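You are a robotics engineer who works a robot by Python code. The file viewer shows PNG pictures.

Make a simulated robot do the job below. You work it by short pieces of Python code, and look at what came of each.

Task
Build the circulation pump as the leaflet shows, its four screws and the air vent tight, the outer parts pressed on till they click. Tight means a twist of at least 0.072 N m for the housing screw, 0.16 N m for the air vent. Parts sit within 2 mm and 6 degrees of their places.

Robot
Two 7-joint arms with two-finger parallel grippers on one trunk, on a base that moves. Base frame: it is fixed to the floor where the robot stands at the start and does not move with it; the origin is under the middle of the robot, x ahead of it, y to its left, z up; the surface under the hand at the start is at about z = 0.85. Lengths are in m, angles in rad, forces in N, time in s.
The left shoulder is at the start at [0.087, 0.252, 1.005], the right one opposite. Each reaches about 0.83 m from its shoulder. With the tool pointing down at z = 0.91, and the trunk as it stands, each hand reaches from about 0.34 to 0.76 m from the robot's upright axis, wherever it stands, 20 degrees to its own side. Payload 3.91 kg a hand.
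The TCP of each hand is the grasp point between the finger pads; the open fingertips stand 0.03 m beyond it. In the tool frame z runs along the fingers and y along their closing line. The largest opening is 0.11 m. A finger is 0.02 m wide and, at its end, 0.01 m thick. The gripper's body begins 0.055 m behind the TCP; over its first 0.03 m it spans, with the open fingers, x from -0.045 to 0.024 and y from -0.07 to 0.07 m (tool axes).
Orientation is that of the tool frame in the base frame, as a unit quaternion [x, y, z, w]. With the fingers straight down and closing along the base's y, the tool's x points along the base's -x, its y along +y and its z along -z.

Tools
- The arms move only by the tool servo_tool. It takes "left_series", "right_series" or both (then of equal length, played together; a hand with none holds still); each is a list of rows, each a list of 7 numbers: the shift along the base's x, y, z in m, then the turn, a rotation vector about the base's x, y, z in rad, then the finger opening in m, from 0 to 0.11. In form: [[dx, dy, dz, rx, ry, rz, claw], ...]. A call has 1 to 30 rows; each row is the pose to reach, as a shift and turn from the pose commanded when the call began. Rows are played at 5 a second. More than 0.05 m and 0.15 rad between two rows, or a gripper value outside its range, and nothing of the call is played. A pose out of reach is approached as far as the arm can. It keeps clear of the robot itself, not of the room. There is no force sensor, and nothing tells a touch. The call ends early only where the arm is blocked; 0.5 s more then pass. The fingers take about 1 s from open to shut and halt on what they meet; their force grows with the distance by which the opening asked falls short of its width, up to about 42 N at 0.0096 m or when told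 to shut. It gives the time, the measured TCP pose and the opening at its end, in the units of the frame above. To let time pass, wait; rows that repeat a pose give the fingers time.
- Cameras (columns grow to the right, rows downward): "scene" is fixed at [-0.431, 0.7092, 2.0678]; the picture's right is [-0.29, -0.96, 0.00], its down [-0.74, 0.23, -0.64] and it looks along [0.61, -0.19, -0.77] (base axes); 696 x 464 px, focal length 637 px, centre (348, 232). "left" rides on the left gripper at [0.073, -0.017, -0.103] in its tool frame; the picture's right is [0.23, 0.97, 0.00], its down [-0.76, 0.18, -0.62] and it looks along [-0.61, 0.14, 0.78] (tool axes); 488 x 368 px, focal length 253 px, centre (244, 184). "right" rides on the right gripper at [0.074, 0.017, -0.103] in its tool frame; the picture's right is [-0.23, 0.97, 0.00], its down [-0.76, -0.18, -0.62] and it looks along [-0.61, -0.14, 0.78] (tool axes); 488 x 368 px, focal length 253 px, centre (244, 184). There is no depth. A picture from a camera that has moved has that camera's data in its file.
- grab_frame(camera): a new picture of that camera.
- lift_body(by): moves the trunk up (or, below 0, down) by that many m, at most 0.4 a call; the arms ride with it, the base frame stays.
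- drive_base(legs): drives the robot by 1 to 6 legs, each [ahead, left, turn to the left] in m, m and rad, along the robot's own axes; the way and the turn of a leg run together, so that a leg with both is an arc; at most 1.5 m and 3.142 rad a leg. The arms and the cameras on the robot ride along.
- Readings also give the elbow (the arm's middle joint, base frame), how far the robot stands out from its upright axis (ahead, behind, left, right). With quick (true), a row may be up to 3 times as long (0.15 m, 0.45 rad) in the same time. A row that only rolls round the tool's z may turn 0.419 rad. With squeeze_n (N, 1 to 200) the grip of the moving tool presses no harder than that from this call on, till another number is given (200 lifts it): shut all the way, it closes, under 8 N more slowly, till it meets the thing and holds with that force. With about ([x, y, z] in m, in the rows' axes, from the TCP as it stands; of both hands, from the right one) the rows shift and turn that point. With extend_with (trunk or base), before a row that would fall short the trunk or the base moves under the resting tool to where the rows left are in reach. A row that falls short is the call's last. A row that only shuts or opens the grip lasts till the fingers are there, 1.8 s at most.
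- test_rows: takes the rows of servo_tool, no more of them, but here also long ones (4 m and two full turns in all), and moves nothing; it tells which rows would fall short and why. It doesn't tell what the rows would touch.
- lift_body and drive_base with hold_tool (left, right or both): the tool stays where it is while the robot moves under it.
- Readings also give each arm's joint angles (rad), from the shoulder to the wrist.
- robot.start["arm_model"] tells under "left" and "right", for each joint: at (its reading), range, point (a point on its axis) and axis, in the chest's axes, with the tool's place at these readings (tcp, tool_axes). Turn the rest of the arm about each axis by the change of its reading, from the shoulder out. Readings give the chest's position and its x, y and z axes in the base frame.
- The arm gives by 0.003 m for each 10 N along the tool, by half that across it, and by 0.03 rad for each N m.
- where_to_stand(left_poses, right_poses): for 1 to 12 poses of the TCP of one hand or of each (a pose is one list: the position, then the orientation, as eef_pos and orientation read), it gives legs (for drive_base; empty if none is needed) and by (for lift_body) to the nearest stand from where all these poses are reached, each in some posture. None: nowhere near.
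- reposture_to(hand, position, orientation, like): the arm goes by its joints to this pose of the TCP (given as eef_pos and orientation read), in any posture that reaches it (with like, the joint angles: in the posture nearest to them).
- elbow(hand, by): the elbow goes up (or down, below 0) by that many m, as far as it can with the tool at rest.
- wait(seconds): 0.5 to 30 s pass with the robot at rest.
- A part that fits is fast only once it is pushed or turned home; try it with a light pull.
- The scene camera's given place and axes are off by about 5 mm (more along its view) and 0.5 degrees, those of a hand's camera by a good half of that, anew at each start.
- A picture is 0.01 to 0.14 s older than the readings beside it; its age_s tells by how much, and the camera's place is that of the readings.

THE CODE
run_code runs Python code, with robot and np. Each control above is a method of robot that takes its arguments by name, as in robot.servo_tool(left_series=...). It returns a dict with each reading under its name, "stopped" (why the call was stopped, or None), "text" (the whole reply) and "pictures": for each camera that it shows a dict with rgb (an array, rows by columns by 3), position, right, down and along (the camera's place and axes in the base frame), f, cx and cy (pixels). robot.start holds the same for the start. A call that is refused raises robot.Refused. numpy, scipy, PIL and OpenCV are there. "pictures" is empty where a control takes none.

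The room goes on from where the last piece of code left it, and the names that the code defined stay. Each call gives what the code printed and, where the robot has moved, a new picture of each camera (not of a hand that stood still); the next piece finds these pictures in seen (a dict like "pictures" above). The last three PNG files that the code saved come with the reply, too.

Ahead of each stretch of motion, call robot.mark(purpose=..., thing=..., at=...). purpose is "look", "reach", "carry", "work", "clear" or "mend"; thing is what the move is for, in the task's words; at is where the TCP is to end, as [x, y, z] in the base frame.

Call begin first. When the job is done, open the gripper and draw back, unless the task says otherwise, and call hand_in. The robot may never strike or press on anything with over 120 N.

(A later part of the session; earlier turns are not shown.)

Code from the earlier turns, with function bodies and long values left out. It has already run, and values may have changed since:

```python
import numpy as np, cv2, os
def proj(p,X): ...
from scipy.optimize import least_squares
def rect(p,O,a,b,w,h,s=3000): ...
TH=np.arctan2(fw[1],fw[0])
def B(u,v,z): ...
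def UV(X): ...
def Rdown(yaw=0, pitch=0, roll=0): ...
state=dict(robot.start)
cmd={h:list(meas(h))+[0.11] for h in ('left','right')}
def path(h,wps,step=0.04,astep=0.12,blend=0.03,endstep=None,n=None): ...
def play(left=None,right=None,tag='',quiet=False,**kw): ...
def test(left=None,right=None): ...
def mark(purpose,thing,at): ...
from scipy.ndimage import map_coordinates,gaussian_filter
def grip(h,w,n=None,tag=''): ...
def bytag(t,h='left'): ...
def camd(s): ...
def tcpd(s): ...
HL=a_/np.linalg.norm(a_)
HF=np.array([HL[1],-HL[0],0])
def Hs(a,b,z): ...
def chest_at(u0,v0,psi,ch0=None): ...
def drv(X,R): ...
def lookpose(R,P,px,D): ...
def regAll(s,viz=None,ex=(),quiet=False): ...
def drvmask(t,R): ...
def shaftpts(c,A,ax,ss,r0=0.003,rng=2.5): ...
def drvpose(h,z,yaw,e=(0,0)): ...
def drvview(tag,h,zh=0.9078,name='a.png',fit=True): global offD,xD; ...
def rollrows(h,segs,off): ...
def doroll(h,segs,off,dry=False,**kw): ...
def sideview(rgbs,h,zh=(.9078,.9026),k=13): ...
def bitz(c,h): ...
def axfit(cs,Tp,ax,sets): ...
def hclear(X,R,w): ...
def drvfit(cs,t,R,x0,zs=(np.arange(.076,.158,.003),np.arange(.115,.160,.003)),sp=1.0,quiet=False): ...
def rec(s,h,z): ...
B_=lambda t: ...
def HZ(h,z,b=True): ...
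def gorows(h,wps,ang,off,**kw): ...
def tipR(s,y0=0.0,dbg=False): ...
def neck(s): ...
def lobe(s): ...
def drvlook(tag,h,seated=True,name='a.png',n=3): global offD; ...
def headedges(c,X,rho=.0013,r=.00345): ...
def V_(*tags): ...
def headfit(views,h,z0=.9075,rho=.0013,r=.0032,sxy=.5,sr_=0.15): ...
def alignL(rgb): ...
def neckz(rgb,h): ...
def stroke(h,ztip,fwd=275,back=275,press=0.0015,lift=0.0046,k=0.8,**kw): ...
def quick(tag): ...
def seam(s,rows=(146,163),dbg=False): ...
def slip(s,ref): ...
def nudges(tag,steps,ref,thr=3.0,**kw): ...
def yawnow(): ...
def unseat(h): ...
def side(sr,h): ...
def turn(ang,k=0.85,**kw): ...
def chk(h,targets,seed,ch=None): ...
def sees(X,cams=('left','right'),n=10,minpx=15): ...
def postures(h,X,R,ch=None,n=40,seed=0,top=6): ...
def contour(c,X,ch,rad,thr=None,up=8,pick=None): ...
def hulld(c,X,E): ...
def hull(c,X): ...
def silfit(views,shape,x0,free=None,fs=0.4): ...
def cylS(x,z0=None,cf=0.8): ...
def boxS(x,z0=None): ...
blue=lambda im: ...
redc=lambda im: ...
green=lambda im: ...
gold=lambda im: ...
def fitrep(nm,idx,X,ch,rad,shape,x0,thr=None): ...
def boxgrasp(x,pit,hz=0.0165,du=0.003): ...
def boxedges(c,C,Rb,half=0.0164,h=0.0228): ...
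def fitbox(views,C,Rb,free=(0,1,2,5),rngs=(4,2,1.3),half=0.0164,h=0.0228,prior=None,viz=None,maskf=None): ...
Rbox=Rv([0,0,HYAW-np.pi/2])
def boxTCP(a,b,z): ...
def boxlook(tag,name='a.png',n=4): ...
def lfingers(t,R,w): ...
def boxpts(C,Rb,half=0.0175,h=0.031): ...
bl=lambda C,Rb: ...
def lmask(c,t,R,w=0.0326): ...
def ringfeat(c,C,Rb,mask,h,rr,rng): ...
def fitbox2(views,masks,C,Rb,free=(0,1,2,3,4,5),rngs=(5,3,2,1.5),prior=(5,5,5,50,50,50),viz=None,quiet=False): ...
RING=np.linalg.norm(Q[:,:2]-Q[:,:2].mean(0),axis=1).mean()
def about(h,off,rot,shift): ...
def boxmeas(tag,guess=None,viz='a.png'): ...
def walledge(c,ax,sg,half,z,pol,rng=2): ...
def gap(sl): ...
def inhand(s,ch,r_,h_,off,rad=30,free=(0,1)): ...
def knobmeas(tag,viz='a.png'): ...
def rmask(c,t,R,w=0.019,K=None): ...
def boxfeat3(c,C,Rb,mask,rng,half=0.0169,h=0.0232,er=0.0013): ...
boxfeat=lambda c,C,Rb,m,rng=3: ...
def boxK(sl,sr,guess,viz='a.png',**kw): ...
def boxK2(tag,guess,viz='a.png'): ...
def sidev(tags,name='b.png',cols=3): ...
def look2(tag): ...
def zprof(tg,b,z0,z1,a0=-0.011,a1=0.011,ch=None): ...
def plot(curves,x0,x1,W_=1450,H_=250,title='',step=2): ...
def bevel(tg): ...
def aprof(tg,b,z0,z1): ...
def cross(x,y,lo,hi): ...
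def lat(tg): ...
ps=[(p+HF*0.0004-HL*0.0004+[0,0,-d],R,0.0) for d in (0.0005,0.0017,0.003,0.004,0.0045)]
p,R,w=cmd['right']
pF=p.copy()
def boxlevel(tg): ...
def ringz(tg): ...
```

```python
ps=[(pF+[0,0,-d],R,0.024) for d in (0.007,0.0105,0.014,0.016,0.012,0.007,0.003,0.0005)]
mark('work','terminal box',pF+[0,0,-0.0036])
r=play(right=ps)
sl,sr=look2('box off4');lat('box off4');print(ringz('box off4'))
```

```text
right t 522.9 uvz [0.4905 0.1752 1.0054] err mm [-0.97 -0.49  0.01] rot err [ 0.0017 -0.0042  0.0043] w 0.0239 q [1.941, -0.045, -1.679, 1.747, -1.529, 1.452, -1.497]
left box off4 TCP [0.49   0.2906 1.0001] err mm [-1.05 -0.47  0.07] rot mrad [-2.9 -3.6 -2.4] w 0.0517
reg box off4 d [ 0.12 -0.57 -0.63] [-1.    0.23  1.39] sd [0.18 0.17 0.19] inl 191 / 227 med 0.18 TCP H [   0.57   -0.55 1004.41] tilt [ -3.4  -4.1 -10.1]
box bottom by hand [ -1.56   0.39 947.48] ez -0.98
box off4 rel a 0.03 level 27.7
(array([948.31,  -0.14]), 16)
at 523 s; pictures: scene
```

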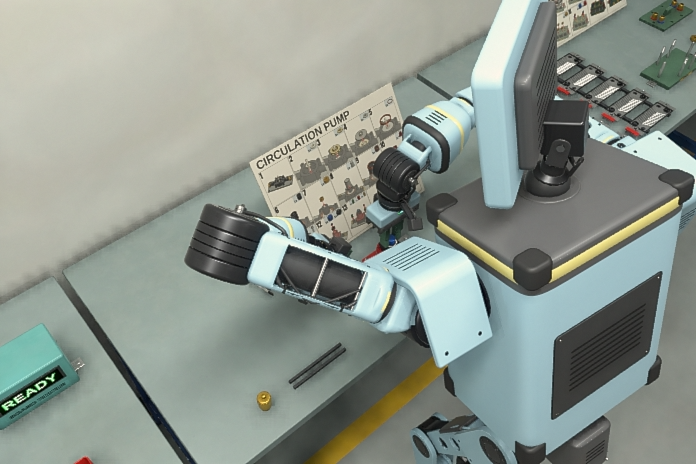

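```python
p,R,w=cmd['right']
Xs=p+[0,0,-0.014]+HL*0.0002
mark('work','terminal box',Xs)
r=play(right=[(p,R,0.042),(p+[0,0,-0.005],R,0.042),(p+[0,0,-0.011],R,0.041),(Xs,R,0.040)])
r=grip('right',0.0,1)
sl,sr=look2('box side');print(ringz('box side'))
r=play(right=[(Xs+[0,0,d],R,0.0) for d in (0.001,0.002,0.003,0.0037)])
sl,sr=look2('box pull4');print(ringz('box pull4'));sidev(['box off4','box side','box pull4'])
```

```text
right t 524.4 uvz [0.4912 0.176  0.9916] err mm [-0.29  0.1   0.21] rot err [ 0.0017 -0.0042  0.0043] w 0.0399 q [1.92, -0.047, -1.703, 1.744, -1.555, 1.435, -1.497]
right t 525.2 uvz [0.4912 0.1765 0.9919] err mm [-0.31  0.55  0.51] rot err [ 0.0032 -0.0018  0.0043] w 0.0341 q [1.92, -0.047, -1.702, 1.744, -1.555, 1.435, -1.497]
left box side TCP [0.4901 0.2908 0.9997] err mm [-0.98 -0.33 -0.28] rot mrad [-3.  -3.3 -2.3] w 0.0517
reg box side d [-0.11 -0.71 -0.55] [-1.25  0.42  1.83] sd [0.16 0.15 0.16] inl 192 / 216 med 0.18 TCP H [  1.49  -0.3  990.89] tilt [-2.7 -3.3 -9.3]
box bottom by hand [ -0.68   0.68 933.96] ez -0.5
(array([949.14,  -0.59]), 10)
right t 526.2 uvz [0.4915 0.1762 0.9958] err mm [0.02 0.29 0.71] rot err [ 0.0021 -0.0061  0.0024] w 0.0339 q [1.925, -0.051, -1.696, 1.744, -1.55, 1.44, -1.496]
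left box pull4 TCP [0.4901 0.2906 0.9998] err mm [-0.96 -0.51 -0.23] rot mrad [-3.  -3.4 -2.4] w 0.0517
reg box pull4 d [-0.21 -0.11 -1.28] [-0.16  0.76  0.98] sd [0.17 0.16 0.17] inl 189 / 219 med 0.2 TCP H [  0.9    0.45 994.5 ] tilt [ -4.1  -4.  -10. ]
box bottom by hand [ -1.24   1.35 937.57] ez -0.59
(array([950.97,  -0.04]), 11)
at 526 s; pictures: scene, right, b.png
```

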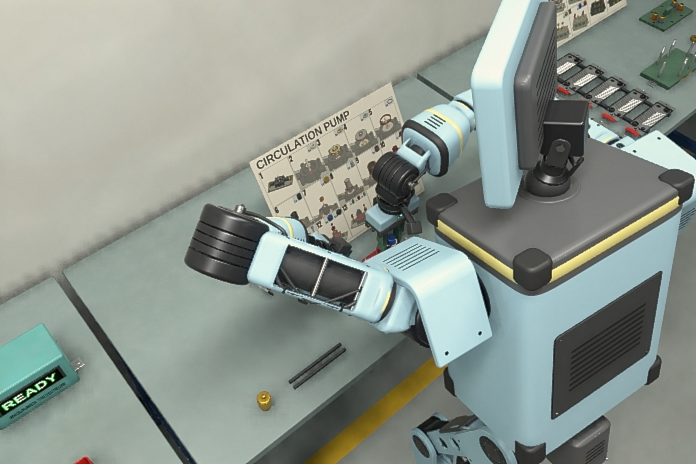

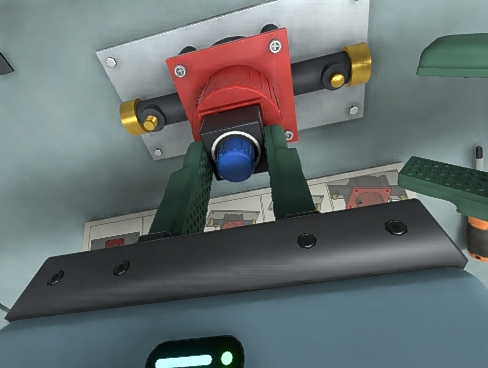

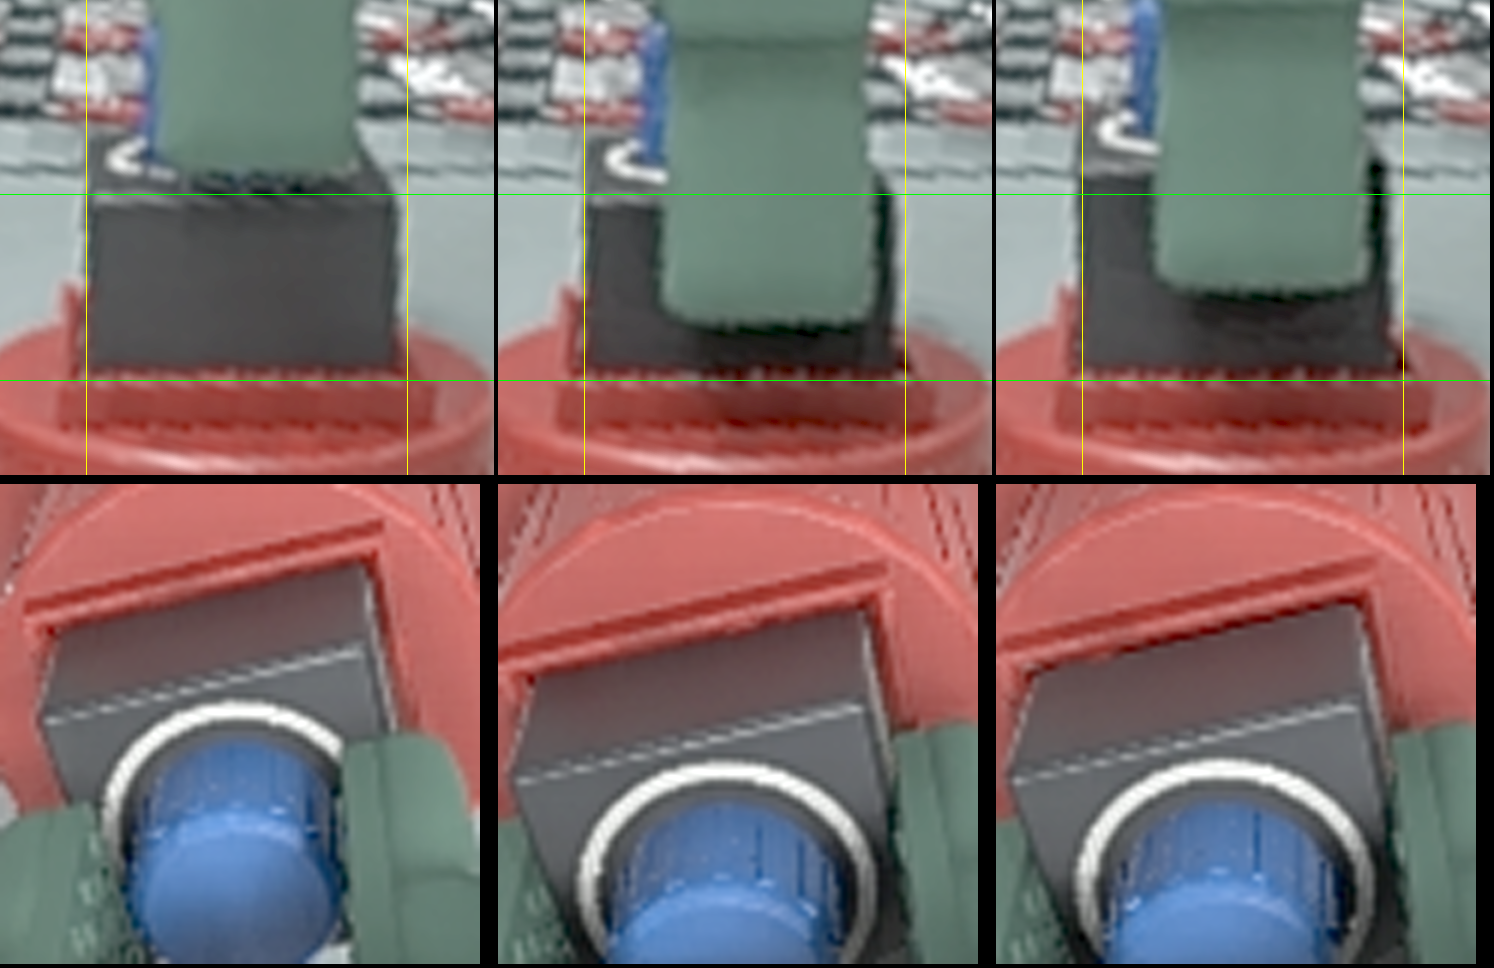

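```python
def boxinhand(tg):
    # distance of the box's top below the TCP, from the ring and the knob's outline (sideways place kept)
    s=bytag(tg,'right');c_=camd(s);t,R=tcpd(s);g=c_['rgb'].astype(float).min(2)
    col=gaussian_filter(cv2.resize(g[110:150,230:242].mean(1)[:,None].astype(np.float32),(1,800),interpolation=cv2.INTER_CUBIC)[:,0],6)
    return round(110+(col.argmax()+0.5)/20,2)
print([(tg,boxinhand(tg)) for tg in ('box off4','box side','box pull4')])
p,R,w=cmd['right'];pS=p.copy()
mark('mend','terminal box',p+[0,0,-0.008])
for k,ds in enumerate(((0.0013,0.0026,0.0036),(0.0046,0.0056),(0.0068,0.008))):
    r=play(right=[(pS+[0,0,-d],R,0.0) for d in ds],quiet=True)
    tg='slip%d'%k;sl,sr=look2(tg);print('   cmd down',ds[-1],'ring row',boxinhand(tg),'ringz',ringz(tg),'w',state['right_width'])
sidev(['slip0','slip1','slip2'])
```

```text
[('box off4', np.float64(123.08)), ('box side', np.float64(133.02)), ('box pull4', np.float64(132.93))]
left slip0 TCP [0.49   0.2906 0.9998] err mm [-1.   -0.49 -0.23] rot mrad [-3.  -3.4 -2.4] w 0.0517
reg slip0 d [ 0.1  -0.15 -0.3 ] [-0.54  0.68  1.92] sd [0.17 0.15 0.18] inl 185 / 220 med 0.19 TCP H [  0.64  -0.03 991.77] tilt [ -4.   -3.8 -10.2]
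box bottom by hand [ -1.51   0.87 934.84] ez 0.28
   cmd down 0.0036 ring row 133.02 ringz (array([947.64,  -0.53]), 12) w 0.0338
left slip1 TCP [0.49   0.2906 0.9996] err mm [-1.05 -0.47 -0.39] rot mrad [-3.  -2.2 -3.3] w 0.0517
reg slip1 d [ 0.09 -1.2  -0.56] [-1.03  0.57  2.36] sd [0.16 0.15 0.17] inl 189 / 220 med 0.21 TCP H [  0.64   0.04 988.44] tilt [ -4.5  -3.  -10.1]
box bottom by hand [ -1.55   0.92 931.51] ez -1.05
   cmd down 0.0056 ring row 137.02 ringz (array([949.03,  -0.35]), 9) w 0.0338
left slip2 TCP [0.4901 0.2907 0.9997] err mm [-0.98 -0.44 -0.28] rot mrad [-3.  -3.3 -2.3] w 0.0517
reg slip2 d [-0.23 -0.3  -0.99] [-0.11  0.89  1.  ] sd [0.15 0.16 0.18] inl 184 / 218 med 0.22 TCP H [  0.55   0.07 986.45] tilt [ -4.6  -3.6 -10.7]
box bottom by hand [ -1.6    0.94 929.52] ez -0.64
   cmd down 0.008 ring row 138.98 ringz (array([949.09,  -0.22]), 8) w 0.0338
at 528 s; pictures: scene, right, b.png
```

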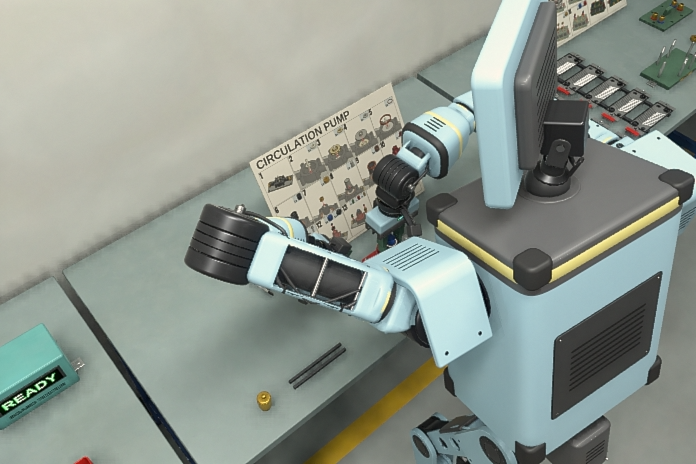

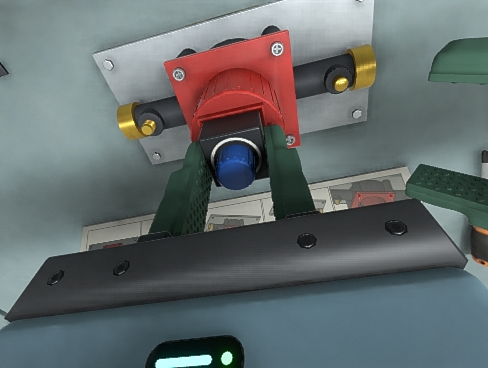

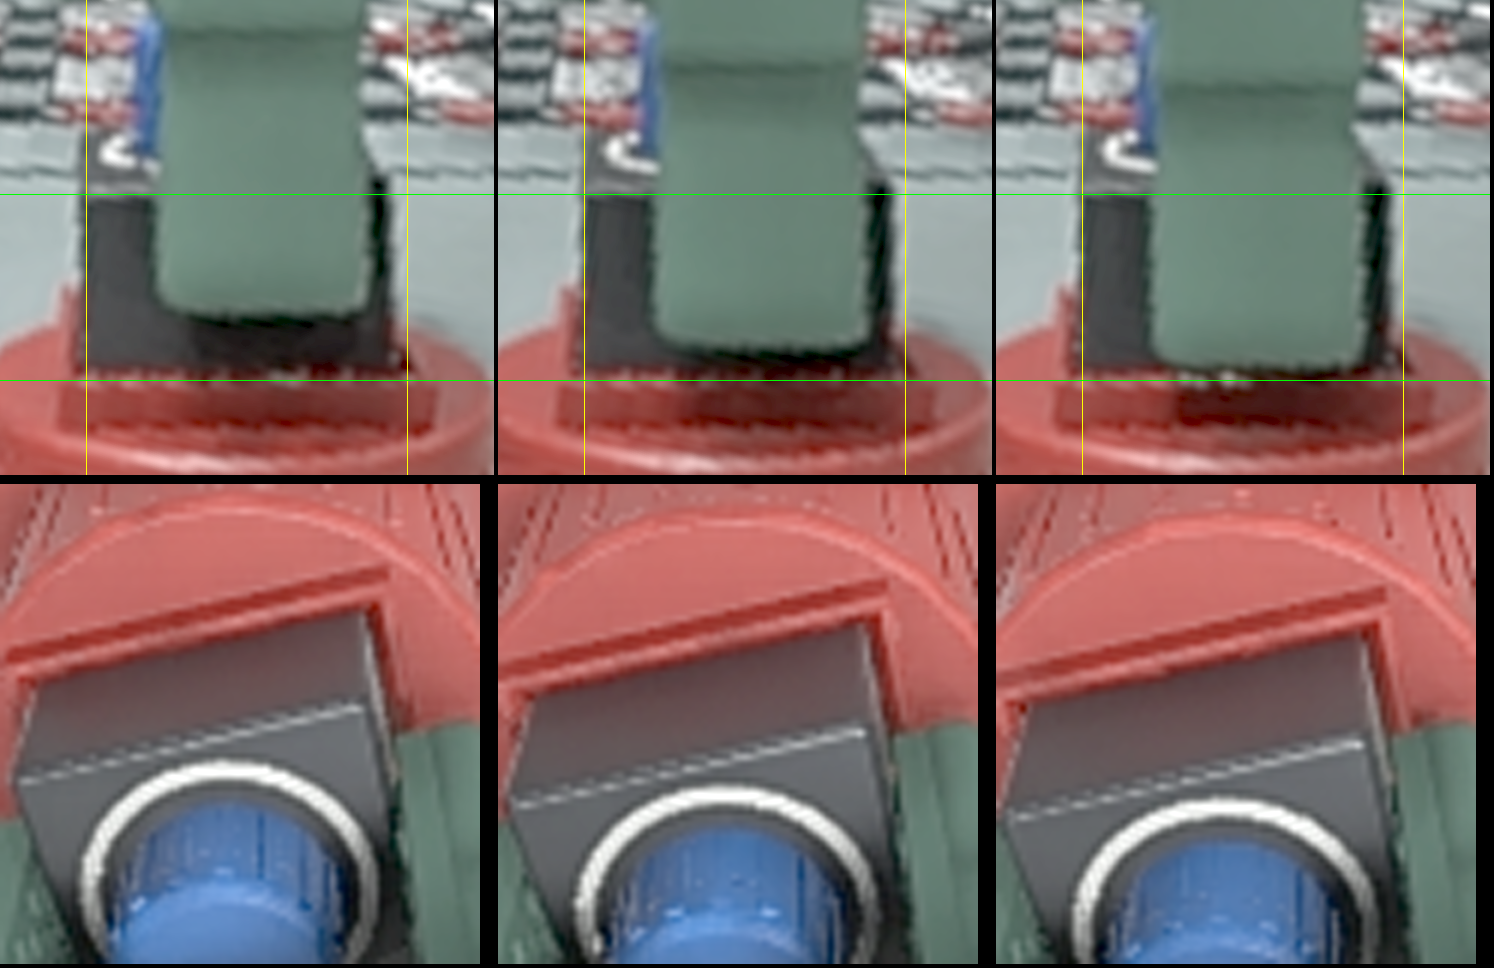

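```python
def lev2(tg):
    c_=camd(bytag(tg,'left'));cf=dict(c_,rgb=c_['rgb'].astype(np.float32))
    a=rect(cf,Hs(-0.016,0,0.976),HF,np.array([0,0,-1.]),0.004,0.008,20000).min(2);w=np.clip(a-85,0,None)
    zr=976-(w.sum(1)*np.arange(a.shape[0])).sum()/w.sum()/20;ar=-16+(w.sum(0)*np.arange(a.shape[1])).sum()/w.sum()/20
    z2,a2=zprof(tg,0.0169,0.938,0.950,a0=-0.006,a1=0.006);g=a2[:,1];w2=np.clip(g-(g.max()*0.7+g.min()*0.3),0,None);zh=(w2*z2).sum()/w2.sum()*1e3
    return round(zr-zh,2),round(ar,2)
for tg in ('knob over','knob over2','knob in1','knob press','box again2','box press2','box again4','box free','box press3','box off3','box grip3','box free2','box step0','box off4','box side','slip0','slip1','slip2'):
    print('%-11s'%tg,lev2(tg),bevel(tg))
```

```text
knob over   (np.float64(28.67), np.float64(-13.13)) 27.8
knob over2  (np.float64(28.76), np.float64(-13.09)) 27.8
knob in1    (np.float64(28.67), np.float64(-13.17)) 27.7
knob press  (np.float64(28.85), np.float64(-13.15)) 27.7
box again2  (np.float64(29.98), np.float64(-13.13)) 28.8
box press2  (np.float64(28.32), np.float64(-12.94)) 27.4
box again4  (np.float64(29.87), np.float64(-12.87)) 28.7
box free    (np.float64(29.93), np.float64(-13.01)) 28.9
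box press3  (np.float64(28.93), np.float64(-13.25)) 30.4
box off3    (np.float64(28.82), np.float64(-13.05)) 27.5
box grip3   (np.float64(28.67), np.float64(-13.32)) 27.7
box free2   (np.float64(29.83), np.float64(-13.21)) 28.8
box step0   (np.float64(28.65), np.float64(-13.08)) 30.3
box off4    (np.float64(28.7), np.float64(-13.11)) 27.7
box side    (np.float64(28.69), np.float64(-13.18)) 28.1
slip0       (np.float64(29.5), np.float64(-13.75)) 28.8
slip1       (np.float64(29.71), np.float64(-13.29)) 29.4
slip2       (np.float64(29.72), np.float64(-13.33)) 29.1
at 528 s; pictures: none, as the robot has not moved
```

```python
p,R,w=cmd['right']
mark('mend','terminal box',p+[0,0,0.0035])
r=play(right=[(p+[0,0,d],R,0.0) for d in (0.0012,0.0024,0.0035)])
sl,sr=look2('ctrl');print('ring row',boxinhand('slip2'),boxinhand('ctrl'),lev2('ctrl'))
```

```text
right t 529.2 uvz [0.491  0.1769 0.9903] err mm [-0.46  0.94 -0.29] rot err [ 0.0017 -0.0042  0.0024] w 0.034 q [1.918, -0.051, -1.703, 1.742, -1.557, 1.435, -1.496]
left ctrl TCP [0.4901 0.2906 0.9998] err mm [-0.94 -0.46 -0.23] rot mrad [-3.  -3.4 -2.4] w 0.0517
reg ctrl d [-0.17  0.18 -0.2 ] [-0.25  0.91  0.87] sd [0.16 0.16 0.17] inl 185 / 217 med 0.2 TCP H [  1.01   0.44 990.18] tilt [ -3.1  -3.2 -10.4]
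box bottom by hand [ -1.17   1.4  933.25] ez -0.41
ring row 138.98 138.98 (np.float64(32.42), np.float64(-13.1))
at 529 s; pictures: scene, right
```

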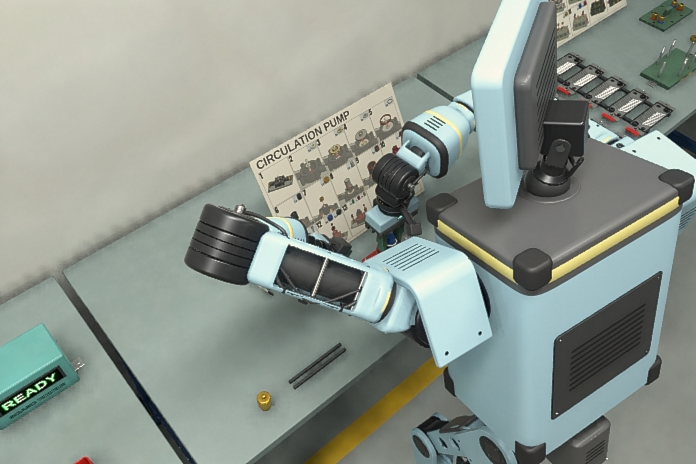

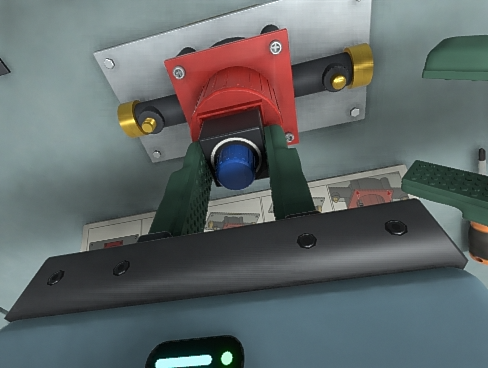

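```python
p,R,w=cmd['right'];pC=p.copy()
mark('mend','terminal box',p+[0,0,0.001])
r=grip('right',0.0,30)
ps=path('right',[(p+[0,0,0.06],None,None)],step=0.02,endstep=0.007)
sv=list(cmd['right']);cmd['right']=list(ps[-1]);ps2=path('right',[(p+[0,0,0.0012]-HF*0.0002-HL*0.0002,None,None)],step=0.018,endstep=0.002);cmd['right']=sv
test(right=ps+ps2)
r=play(right=ps+ps2)
sl,sr=look2('box again6');sidev(['slip2','ctrl','box again6'])
```

```text
right t 530.1 uvz [0.4906 0.1765 0.9909] err mm [-0.85  0.57  0.31] rot err [ 0.0017 -0.0042  0.0024] w 0.0331 q [1.918, -0.051, -1.702, 1.742, -1.555, 1.435, -1.496]
every row is in reach
right t 532.8 uvz [0.4903 0.1776 0.9909] err mm [-0.92  1.87 -0.89] rot err [-0.0003 -0.0046  0.0024] w 0.0331 q [1.929, -0.054, -1.709, 1.742, -1.548, 1.428, -1.494]
left box again6 TCP [0.4901 0.2906 0.9997] err mm [-0.94 -0.46 -0.29] rot mrad [-2.9 -3.3 -2.4] w 0.0517
reg box again6 d [ 0.33 -0.88 -0.13] [-0.92  0.58  1.62] sd [0.16 0.15 0.17] inl 193 / 222 med 0.19 TCP H [  0.68   1.25 990.6 ] tilt [-4.  -3.5 -9.5]
box bottom by hand [ -1.49   2.15 933.67] ez -1.19
at 533 s; pictures: scene, b.png
```

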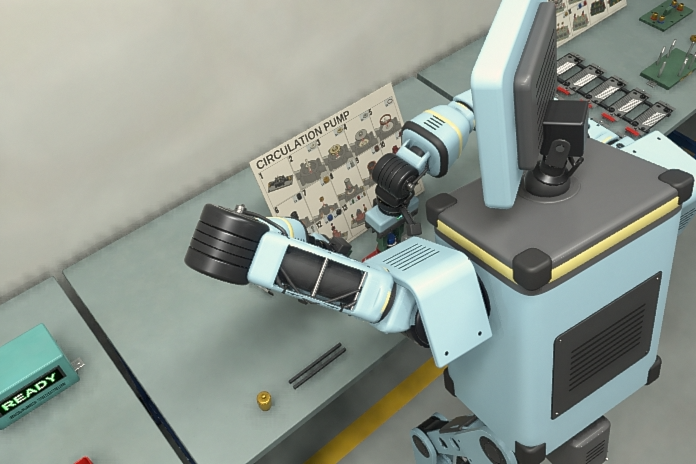

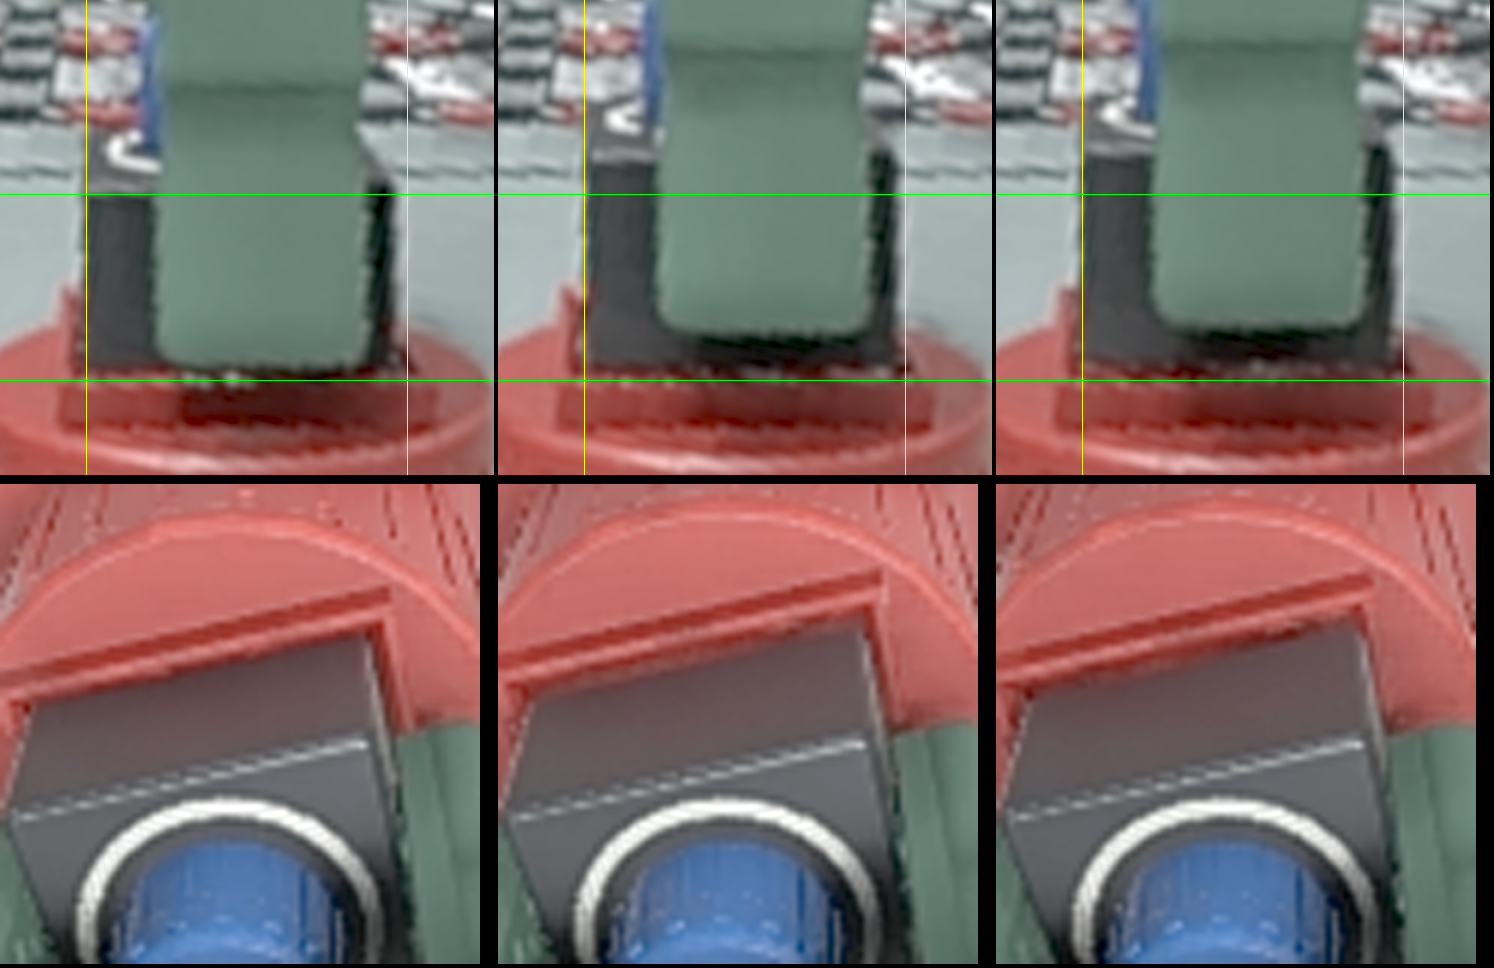

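```python
p,R,w=cmd['right']
r=play(right=[(p-HL*0.0007*f+[0,0,-d],R,0.0) for f,d in ((0.7,0),(1,0.0008),(1,0.002),(1,0.0033),(1,0.0043))])
r=grip('right',0.040,200)
p=cmd['right'][0];Xt=np.r_[(pF[:2]+p[:2])/2,pF[2]+0.0008]
r=play(right=[(p+(Xt-p)*0.35,R,0.040),(p+(Xt-p)*0.75,R,0.040),(Xt,R,0.040),(Xt,R,0.040),(Xt,R,0.024)])
sl,sr=look2('box free3');print(lev2('box free3'),bevel('box free3'));sidev(['box free2','box off4','box free3'])
```

```text
right t 534.0 uvz [0.4907 0.1755 0.9897] err mm [-0.55  0.44  2.21] rot err [ 0.0036 -0.0038  0.0024] w 0.0331 q [1.925, -0.047, -1.712, 1.747, -1.553, 1.421, -1.494]
right t 534.6 uvz [0.4903 0.1747 0.9856] err mm [-1.   -0.34 -1.89] rot err [ 0.0032 -0.0018  0.0024] w 0.0399 q [1.922, -0.047, -1.716, 1.751, -1.557, 1.419, -1.491]
right t 536.0 uvz [0.4919 0.1764 1.007 ] err mm [0.52 1.   0.31] rot err [ 0.0048  0.0005 -0.002 ] w 0.0242 q [1.95, -0.044, -1.681, 1.749, -1.524, 1.447, -1.497]
left box free3 TCP [0.4901 0.2906 0.9997] err mm [-0.95 -0.51 -0.29] rot mrad [-3.4 -1.6 -3.6] w 0.0517
reg box free3 d [-0.21 -0.63 -0.02] [-0.96  0.53  1.25] sd [0.18 0.18 0.18] inl 161 / 226 med 0.26 TCP H [   1.59   -0.8  1006.24] tilt [ -0.5  -2.9 -14. ]
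box bottom by hand [ -0.6    0.31 949.31] ez -0.45
(np.float64(29.8), np.float64(-13.12)) 28.8
at 536 s; pictures: scene, right, b.png
```

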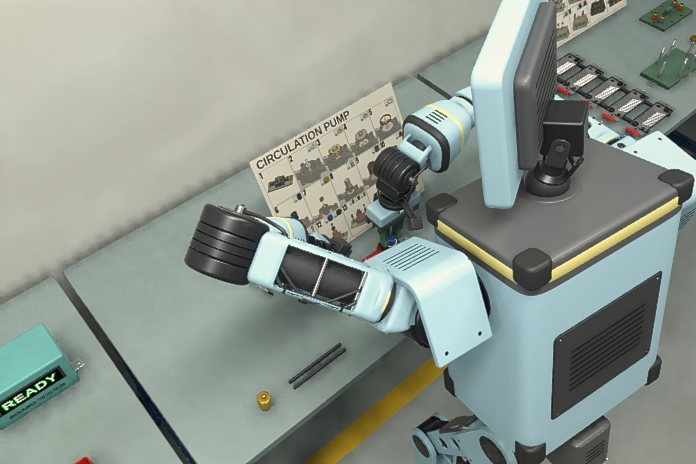

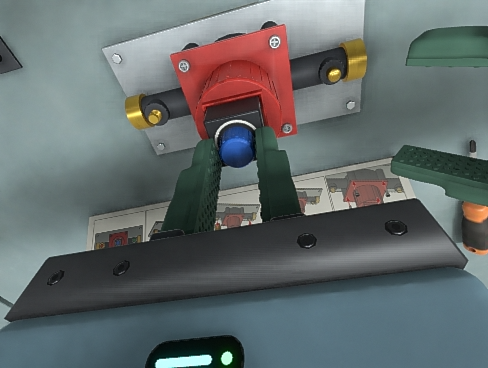

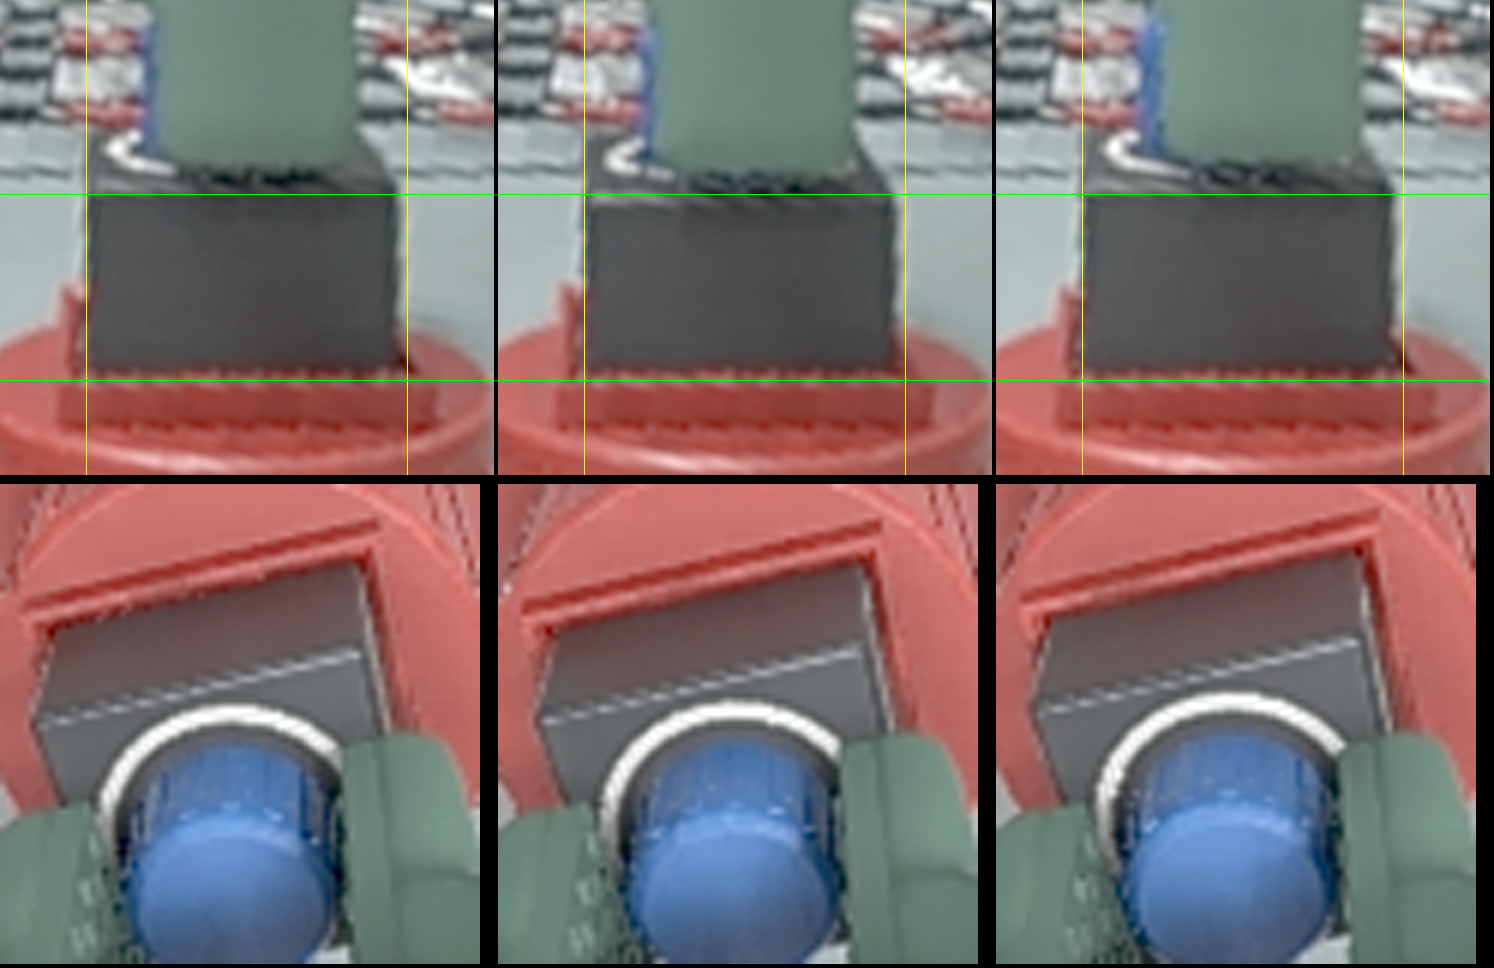

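```python
p,R,w=cmd['right'];pF=p-HF*0.001+HL*0.0004
mark('work','terminal box',pF+[0,0,-0.0047])
r=play(right=[(pF+[0,0,-d],R,0.024) for d in (0.002,0.004,0.006,0.009,0.013,0.017,0.020,0.022)])
sl,sr=look2('box press5');print(lev2('box press5'))
```

```text
right t 537.8 uvz [0.4896 0.1772 1.0042] err mm [-0.76  1.38 19.51] rot err [ 0.0076 -0.003   0.0024] w 0.0242 q [1.939, -0.047, -1.688, 1.747, -1.536, 1.442, -1.496]
left box press5 TCP [0.4895 0.29   0.9992] err mm [-1.55 -1.08 -0.75] rot mrad [-2.7 -2.4 -3.2] w 0.0517
reg box press5 d [ 0.28 -0.68 -1.2 ] [-1.28  0.44  1.96] sd [0.17 0.16 0.17] inl 207 / 229 med 0.17 TCP H [   0.28    0.36 1002.14] tilt [  1.2  -6.4 -10.4]
box bottom by hand [ -1.72   1.55 945.21] ez 17.45
(np.float64(28.59), np.float64(-13.06))
at 538 s; pictures: scene, right
```

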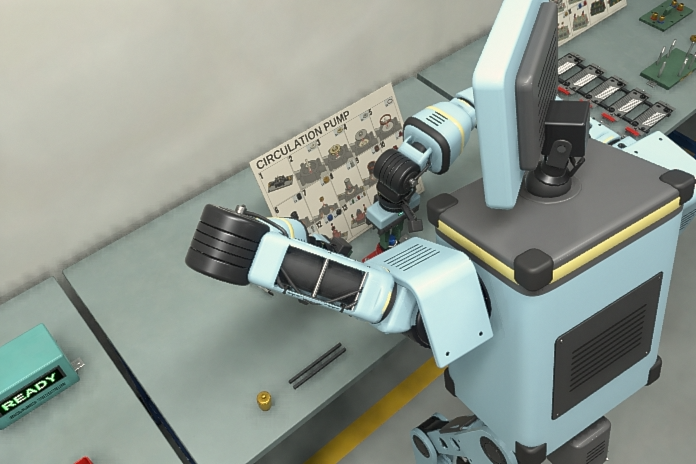

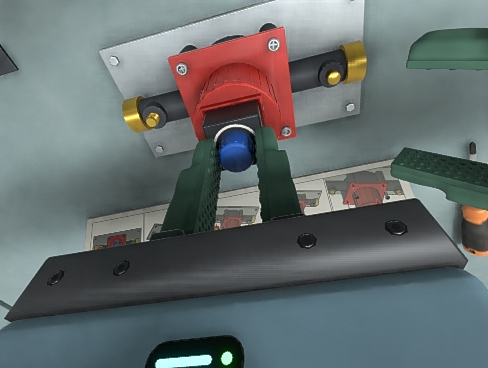

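```python
Xs=pF+[0,0,-0.013]
mark('work','terminal box',Xs)
r=play(right=[(pF+[0,0,-d],R,0.024) for d in (0.017,0.011,0.005,0.001)],quiet=True)
r=play(right=[(pF+[0,0,-0.001],R,0.042),(pF+[0,0,-0.001],R,0.042),(pF+[0,0,-0.005],R,0.042),(pF+[0,0,-0.010],R,0.041),(Xs,R,0.040)])
r=grip('right',0.0,1)
sl,sr=look2('side5');print(lev2('side5'),boxinhand('side5'))
r=play(right=[(Xs+[0,0,-d],R,0.0) for d in (0.0013,0.0026,0.004)])
sl,sr=look2('slack5');print(lev2('slack5'),boxinhand('slack5'))
```

```text
right t 541.0 uvz [0.4894 0.1769 0.993 ] err mm [-0.97  1.14 -0.69] rot err [-0.0011 -0.0007  0.0023] w 0.0402 q [1.929, -0.052, -1.7, 1.747, -1.545, 1.436, -1.492]
right t 542.7 uvz [0.4893 0.1768 0.9931] err mm [-1.01  1.05 -0.59] rot err [-0.0007 -0.0026  0.0024] w 0.0337 q [1.93, -0.051, -1.7, 1.747, -1.545, 1.436, -1.491]
left side5 TCP [0.4914 0.2917 0.9995] err mm [ 0.36  0.62 -0.48] rot mrad [-2.9 -3.7 -1.9] w 0.0517
reg side5 d [ 0.33 -1.07 -0.29] [-1.4   0.45  1.71] sd [0.16 0.15 0.17] inl 194 / 224 med 0.19 TCP H [ -0.59   0.2  993.27] tilt [ -5.8  -2.8 -10.5]
box bottom by hand [ -2.79   1.   936.34] ez -0.42
(np.float64(28.94), np.float64(-13.07)) 134.02
right t 544.0 uvz [0.4894 0.1762 0.9921] err mm [-0.98  0.38  2.41] rot err [ 0.0013 -0.0022 -0.002 ] w 0.0341 q [1.925, -0.051, -1.703, 1.747, -1.552, 1.433, -1.487]
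left slack5 TCP [0.4911 0.2908 0.9996] err mm [ 0.02 -0.27 -0.44] rot mrad [-2.9 -2.5 -2.7] w 0.0517
reg slack5 d [-0.08 -0.28  0.01] [-0.81  0.72  2.21] sd [0.17 0.16 0.18] inl 187 / 222 med 0.21 TCP H [ -0.37   0.18 991.05] tilt [ -4.4  -3.1 -14. ]
box bottom by hand [ -2.55   1.07 934.12] ez 1.36
(np.float64(28.87), np.float64(-13.08)) 136.02
at 544 s; pictures: scene, right
```

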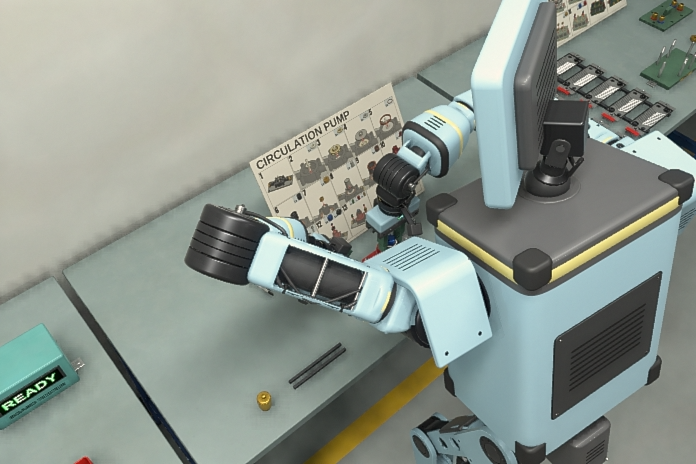

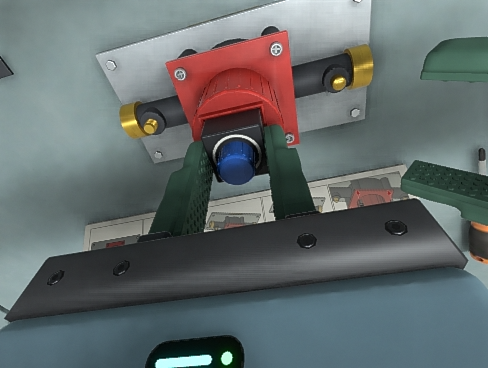

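```python
p,R,w=cmd['right'];pU=p.copy()
def ringrow(tg):
    s=bytag(tg,'right');g=s['rgb'].astype(float).min(2)[118:146,231:241].mean(1);i=g.argmax();w=np.clip(g[i-3:i+4]-90,0,None)
    return round(118+i+0.5+(w*np.arange(-3,4)).sum()/w.sum(),2)
r0=ringrow('slack5');print(ringrow('side5'),r0)
for k,ds in enumerate(((0.001,0.002),(0.003,),(0.004,),(0.005,))):
    r=play(right=[(pU+[0,0,d],R,0.0) for d in ds],quiet=True)
    tg='up%d'%k;sl,sr=look2(tg);lv=lev2(tg);print('   up',ds[-1],'level',lv,'ring row',ringrow(tg),'w',state['right_width'])
    if lv[0]>29.3 or r0-ringrow(tg)>0.7: break
```

```text
134.1 136.0
left up0 TCP [0.4913 0.2909 0.9996] err mm [ 0.26 -0.21 -0.43] rot mrad [-2.9 -2.6 -2.8] w 0.0517
reg up0 d [-0.06 -0.32  0.06] [-0.41  0.68  1.96] sd [0.16 0.16 0.18] inl 183 / 222 med 0.22 TCP H [ -0.36   0.13 990.99] tilt [ -4.3  -3.  -13.9]
box bottom by hand [ -2.54   1.02 934.06] ez -0.7
   up 0.002 level (np.float64(28.84), np.float64(-13.07)) ring row 136.14 w 0.0336
left up1 TCP [0.4914 0.2909 0.9998] err mm [ 0.41 -0.23 -0.23] rot mrad [-2.9 -3.7 -1.9] w 0.0517
reg up1 d [-0.12 -0.31 -0.05] [-0.76  0.69  2.38] sd [0.17 0.16 0.18] inl 188 / 222 med 0.2 TCP H [ -0.4    0.14 991.35] tilt [ -4.7  -2.5 -13.8]
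box bottom by hand [ -2.61   1.01 934.43] ez -1.34
   up 0.003 level (np.float64(28.8), np.float64(-13.03)) ring row 135.65 w 0.0341
left up2 TCP [0.4914 0.2909 0.9998] err mm [ 0.37 -0.21 -0.23] rot mrad [-2.8 -3.7 -1.9] w 0.0517
reg up2 d [-0.43 -0.05 -0.46] [-0.72  0.75  2.05] sd [0.16 0.15 0.17] inl 198 / 221 med 0.18 TCP H [ -0.3    0.2  992.12] tilt [ -4.8  -2.1 -13.2]
box bottom by hand [ -2.53   1.06 935.19] ez -1.57
   up 0.004 level (np.float64(28.83), np.float64(-13.04)) ring row 135.11 w 0.0338
at 546 s; pictures: scene
```

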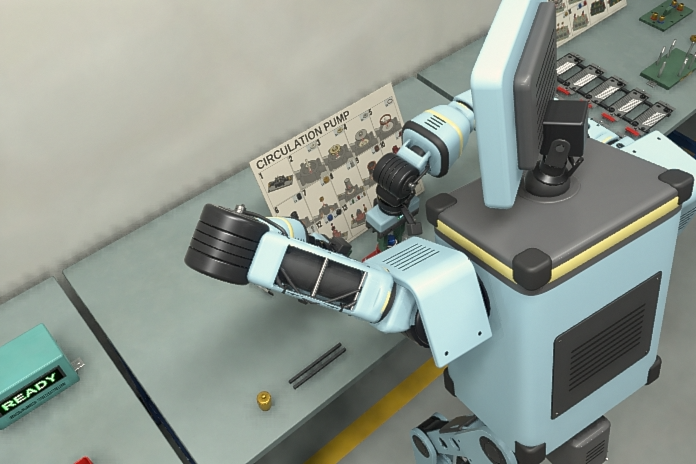

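```python
mark('clear','terminal box',cmd['right'][0])
r=grip('right',0.046,200)
sl,sr=look2('box done');print(lev2('box done'))
qL=state['left_joint angles'];print(qL)
NR=Hs(0,-0.0783,0.89);NL=Hs(0,0.0783,0.89);print(UV(NR),UV(NL))
for st in ((0.175,-0.045,-45),(0.16,-0.13,-50),(0.16,-0.2,-50),(0.15,-0.15,-65),(0.15,-0.08,-65)):
    ch=chest_at(st[0],st[1],np.radians(st[2]))
    print(st,'L shoulder',UV(ch[0]+ch[1]@[0.02,.252,0]),'R',UV(ch[0]+ch[1]@[0.02,-.252,0]),'corner',round(st[0]+0.045*np.cos(np.radians(st[2]))+0.16*abs(np.sin(np.radians(st[2]))),3))
    chk('left',[('nipR',NR+[0,0,0.055],-60),('nipL',NL+[0,0,0.04],-90),('red',B(0.869,0.1058,0.883),0),('green',B(0.8664,-0.132,0.89),-20),('green p20',B(0.857,-0.128,0.89),Rdown(TH-np.radians(20),np.radians(20)))],qL,ch)
```

```text
right t 547.3 uvz [0.4901 0.176  0.993 ] err mm [-0.3   0.19 -0.69] rot err [ 0.0013 -0.0022 -0.002 ] w 0.0458 q [1.929, -0.051, -1.702, 1.747, -1.546, 1.436, -1.489]
left box done TCP [0.4913 0.2908 0.9997] err mm [ 0.24 -0.26 -0.33] rot mrad [-2.9 -3.6 -1.9] w 0.0517
reg box done d [-0.2  -0.48  0.07] [-0.92  0.6   1.81] sd [0.16 0.16 0.18] inl 178 / 213 med 0.19 TCP H [ -0.27   0.07 992.88] tilt [ -4.5  -2.8 -13.9]
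box bottom by hand [ -2.46   0.95 935.96] ez -0.81
(np.float64(29.04), np.float64(-13.12))
[-0.298, 2.32, -0.002, 2.417, 0.393, 0.229, 0.86]
[0.4889 0.0978 0.89  ] [0.4906 0.2544 0.89  ]
(0.175, -0.045, -45) L shoulder [0.3781 0.1066 1.2129] R [ 0.0217 -0.2498  1.2129] corner 0.32
  nipR         e 0.11 [-0.45  2.55 -0.47  2.49  0.61 -0.1   1.55] margin 0.02 2 d 0.262 elbow [0.66 0.1  1.39] clr [ 0.023 12.     0.271]
  nipL         e 0.047 [ 0.43  2.3  -1.76  2.49 -0.18 -0.13  0.84] margin 0.02 4 d 0.262 elbow [0.55 0.32 1.41] clr [ 0.092 12.     0.394]
  red          e 0.0 [-0.74  2.55 -0.49  1.49  0.32  0.53  2.91] margin 0.02 2 d 0.51 elbow [0.69 0.07 1.32] clr [0.006 5.    0.082]
  green        e 0.081 [-0.88  2.55  0.03  1.26 -0.06  0.64  2.98] margin 0.02 2 d 0.553 elbow [0.7  0.05 1.29] clr [0.011 5.    0.057]
  green p20    e 0.0 [-0.91  2.31  0.55  1.59  1.4  -0.68  1.3 ] margin 0.24 1 d 0.49 elbow [0.71 0.11 1.27] clr [-0.042  4.     0.109]
(0.16, -0.13, -50) L shoulder [0.3756 0.0033 1.2129] R [-0.0105 -0.3207  1.2129] corner 0.311
  nipR         e 0.082 [ 0.3   2.3  -1.56  2.49 -0.1  -0.06  1.5 ] margin 0.02 4 d 0.262 elbow [0.58 0.17 1.41] clr [ 0.066 12.     0.352]
  nipL         e 0.0 [ 0.71  2.45 -2.16  2.39  0.03 -0.03  0.4 ] margin 0.11 2 d 0.291 elbow [0.48 0.24 1.43] clr [ 0.124 12.     0.437]
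  red          e 0.0 [-0.66  2.32 -0.71  1.43  0.42  0.59  2.64] margin 0.25 2 d 0.523 elbow [0.69 0.02 1.31] clr [0.004 5.    0.082]
  green        e 0.017 [-0.76  2.55 -0.27  1.4   0.02  0.58  2.98] margin 0.02 2 d 0.528 elbow [ 0.69 -0.07  1.32] clr [0.009 5.    0.07 ]
  green p20    e 0.0 [-0.61  1.99  0.22  1.75  1.29 -0.63  1.22] margin 0.54 1 d 0.458 elbow [0.69 0.1  1.28] clr [-0.045  4.     0.109]
(0.16, -0.2, -50) L shoulder [ 0.3756 -0.0667  1.2129] R [-0.0105 -0.3907  1.2129] corner 0.311
  nipR         e 0.041 [ 0.57  2.41 -1.94  2.49  0.08 -0.05  1.04] margin 0.02 4 d 0.262 elbow [0.52 0.14 1.43] clr [ 0.107 12.     0.417]
  nipL         e 0.0 [ 0.74  2.42 -2.28  2.17  0.45  0.17 -0.08] margin 0.15 2 d 0.353 elbow [0.48 0.17 1.42] clr [ 0.124 12.     0.437]
  red          e 0.0 [-0.62  2.19 -0.8   1.33  0.4   0.65  2.54] margin 0.38 2 d 0.541 elbow [ 0.69 -0.    1.3 ] clr [0.001 5.    0.082]
  green        e 0.0 [-0.71  2.53 -0.42  1.48  0.15  0.54  2.82] margin 0.03 2 d 0.513 elbow [ 0.68 -0.12  1.33] clr [0.022 5.    0.074]
  green p20    e 0.0 [-0.24  1.87 -0.17  1.8   1.28 -0.6   1.09] margin 0.7 2 d 0.446 elbow [0.67 0.08 1.28] clr [-0.048  4.     0.109]
(0.15, -0.15, -65) L shoulder [ 0.3927 -0.077   1.2129] R [-0.0641 -0.29    1.2129] corner 0.314
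  nipR         e 0.041 [ 0.83  2.55 -2.36  2.49 -0.   -0.05  1.03] margin 0.02 2 d 0.262 elbow [0.51 0.14 1.43] clr [ 0.11 12.    0.42]
  nipL         e 0.021 [ 0.89  2.55 -2.55  2.17  0.27  0.17  0.11] margin 0.02 2 d 0.353 elbow [0.5  0.16 1.42] clr [ 0.11  12.     0.419]
  red          e 0.0 [-0.41  2.04 -1.2   1.4   0.65  0.66  2.34] margin 0.52 2 d 0.529 elbow [ 0.71 -0.03  1.3 ] clr [0.006 5.    0.082]
  green        e 0.0 [-0.59  2.38 -0.69  1.57  0.35  0.5   2.64] margin 0.19 2 d 0.495 elbow [ 0.7  -0.15  1.34] clr [0.029 5.    0.074]
  green p20    e 0.0 [ 0.52  1.91 -1.06  1.87  1.22 -0.5   1.22] margin 0.65 4 d 0.429 elbow [0.68 0.06 1.3 ] clr [-0.047  4.     0.109]
(0.15, -0.08, -65) L shoulder [ 0.3927 -0.007   1.2129] R [-0.0641 -0.22    1.2129] corner 0.314
  nipR         e 0.086 [ 0.71  2.36 -2.13  2.49 -0.17 -0.06  1.44] margin 0.02 4 d 0.262 elbow [0.58 0.19 1.41] clr [ 0.069 12.     0.36 ]
  nipL         e 0.0 [-0.2   1.9  -2.07  2.38 -1.38 -0.99  2.08] margin 0.13 4 d 0.294 elbow [0.7  0.1  1.29] clr [ 0.124 12.     0.242]
  red          e 0.0 [-0.5   2.16 -1.04  1.5   0.64  0.59  2.45] margin 0.4 2 d 0.509 elbow [ 0.71 -0.    1.32] clr [0.008 5.    0.082]
  green        e 0.0 [-0.69  2.49 -0.58  1.51  0.37  0.54  2.78] margin 0.08 2 d 0.508 elbow [ 0.68 -0.12  1.33] clr [0.022 5.    0.074]
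  green p20    e 0.0 [ 0.28  1.8  -0.66  1.82  1.21 -0.69  1.26] margin 0.69 4 d 0.44 elbow [0.7  0.11 1.27] clr [-0.042  4.     0.109]
at 547 s; pictures: scene, right
```

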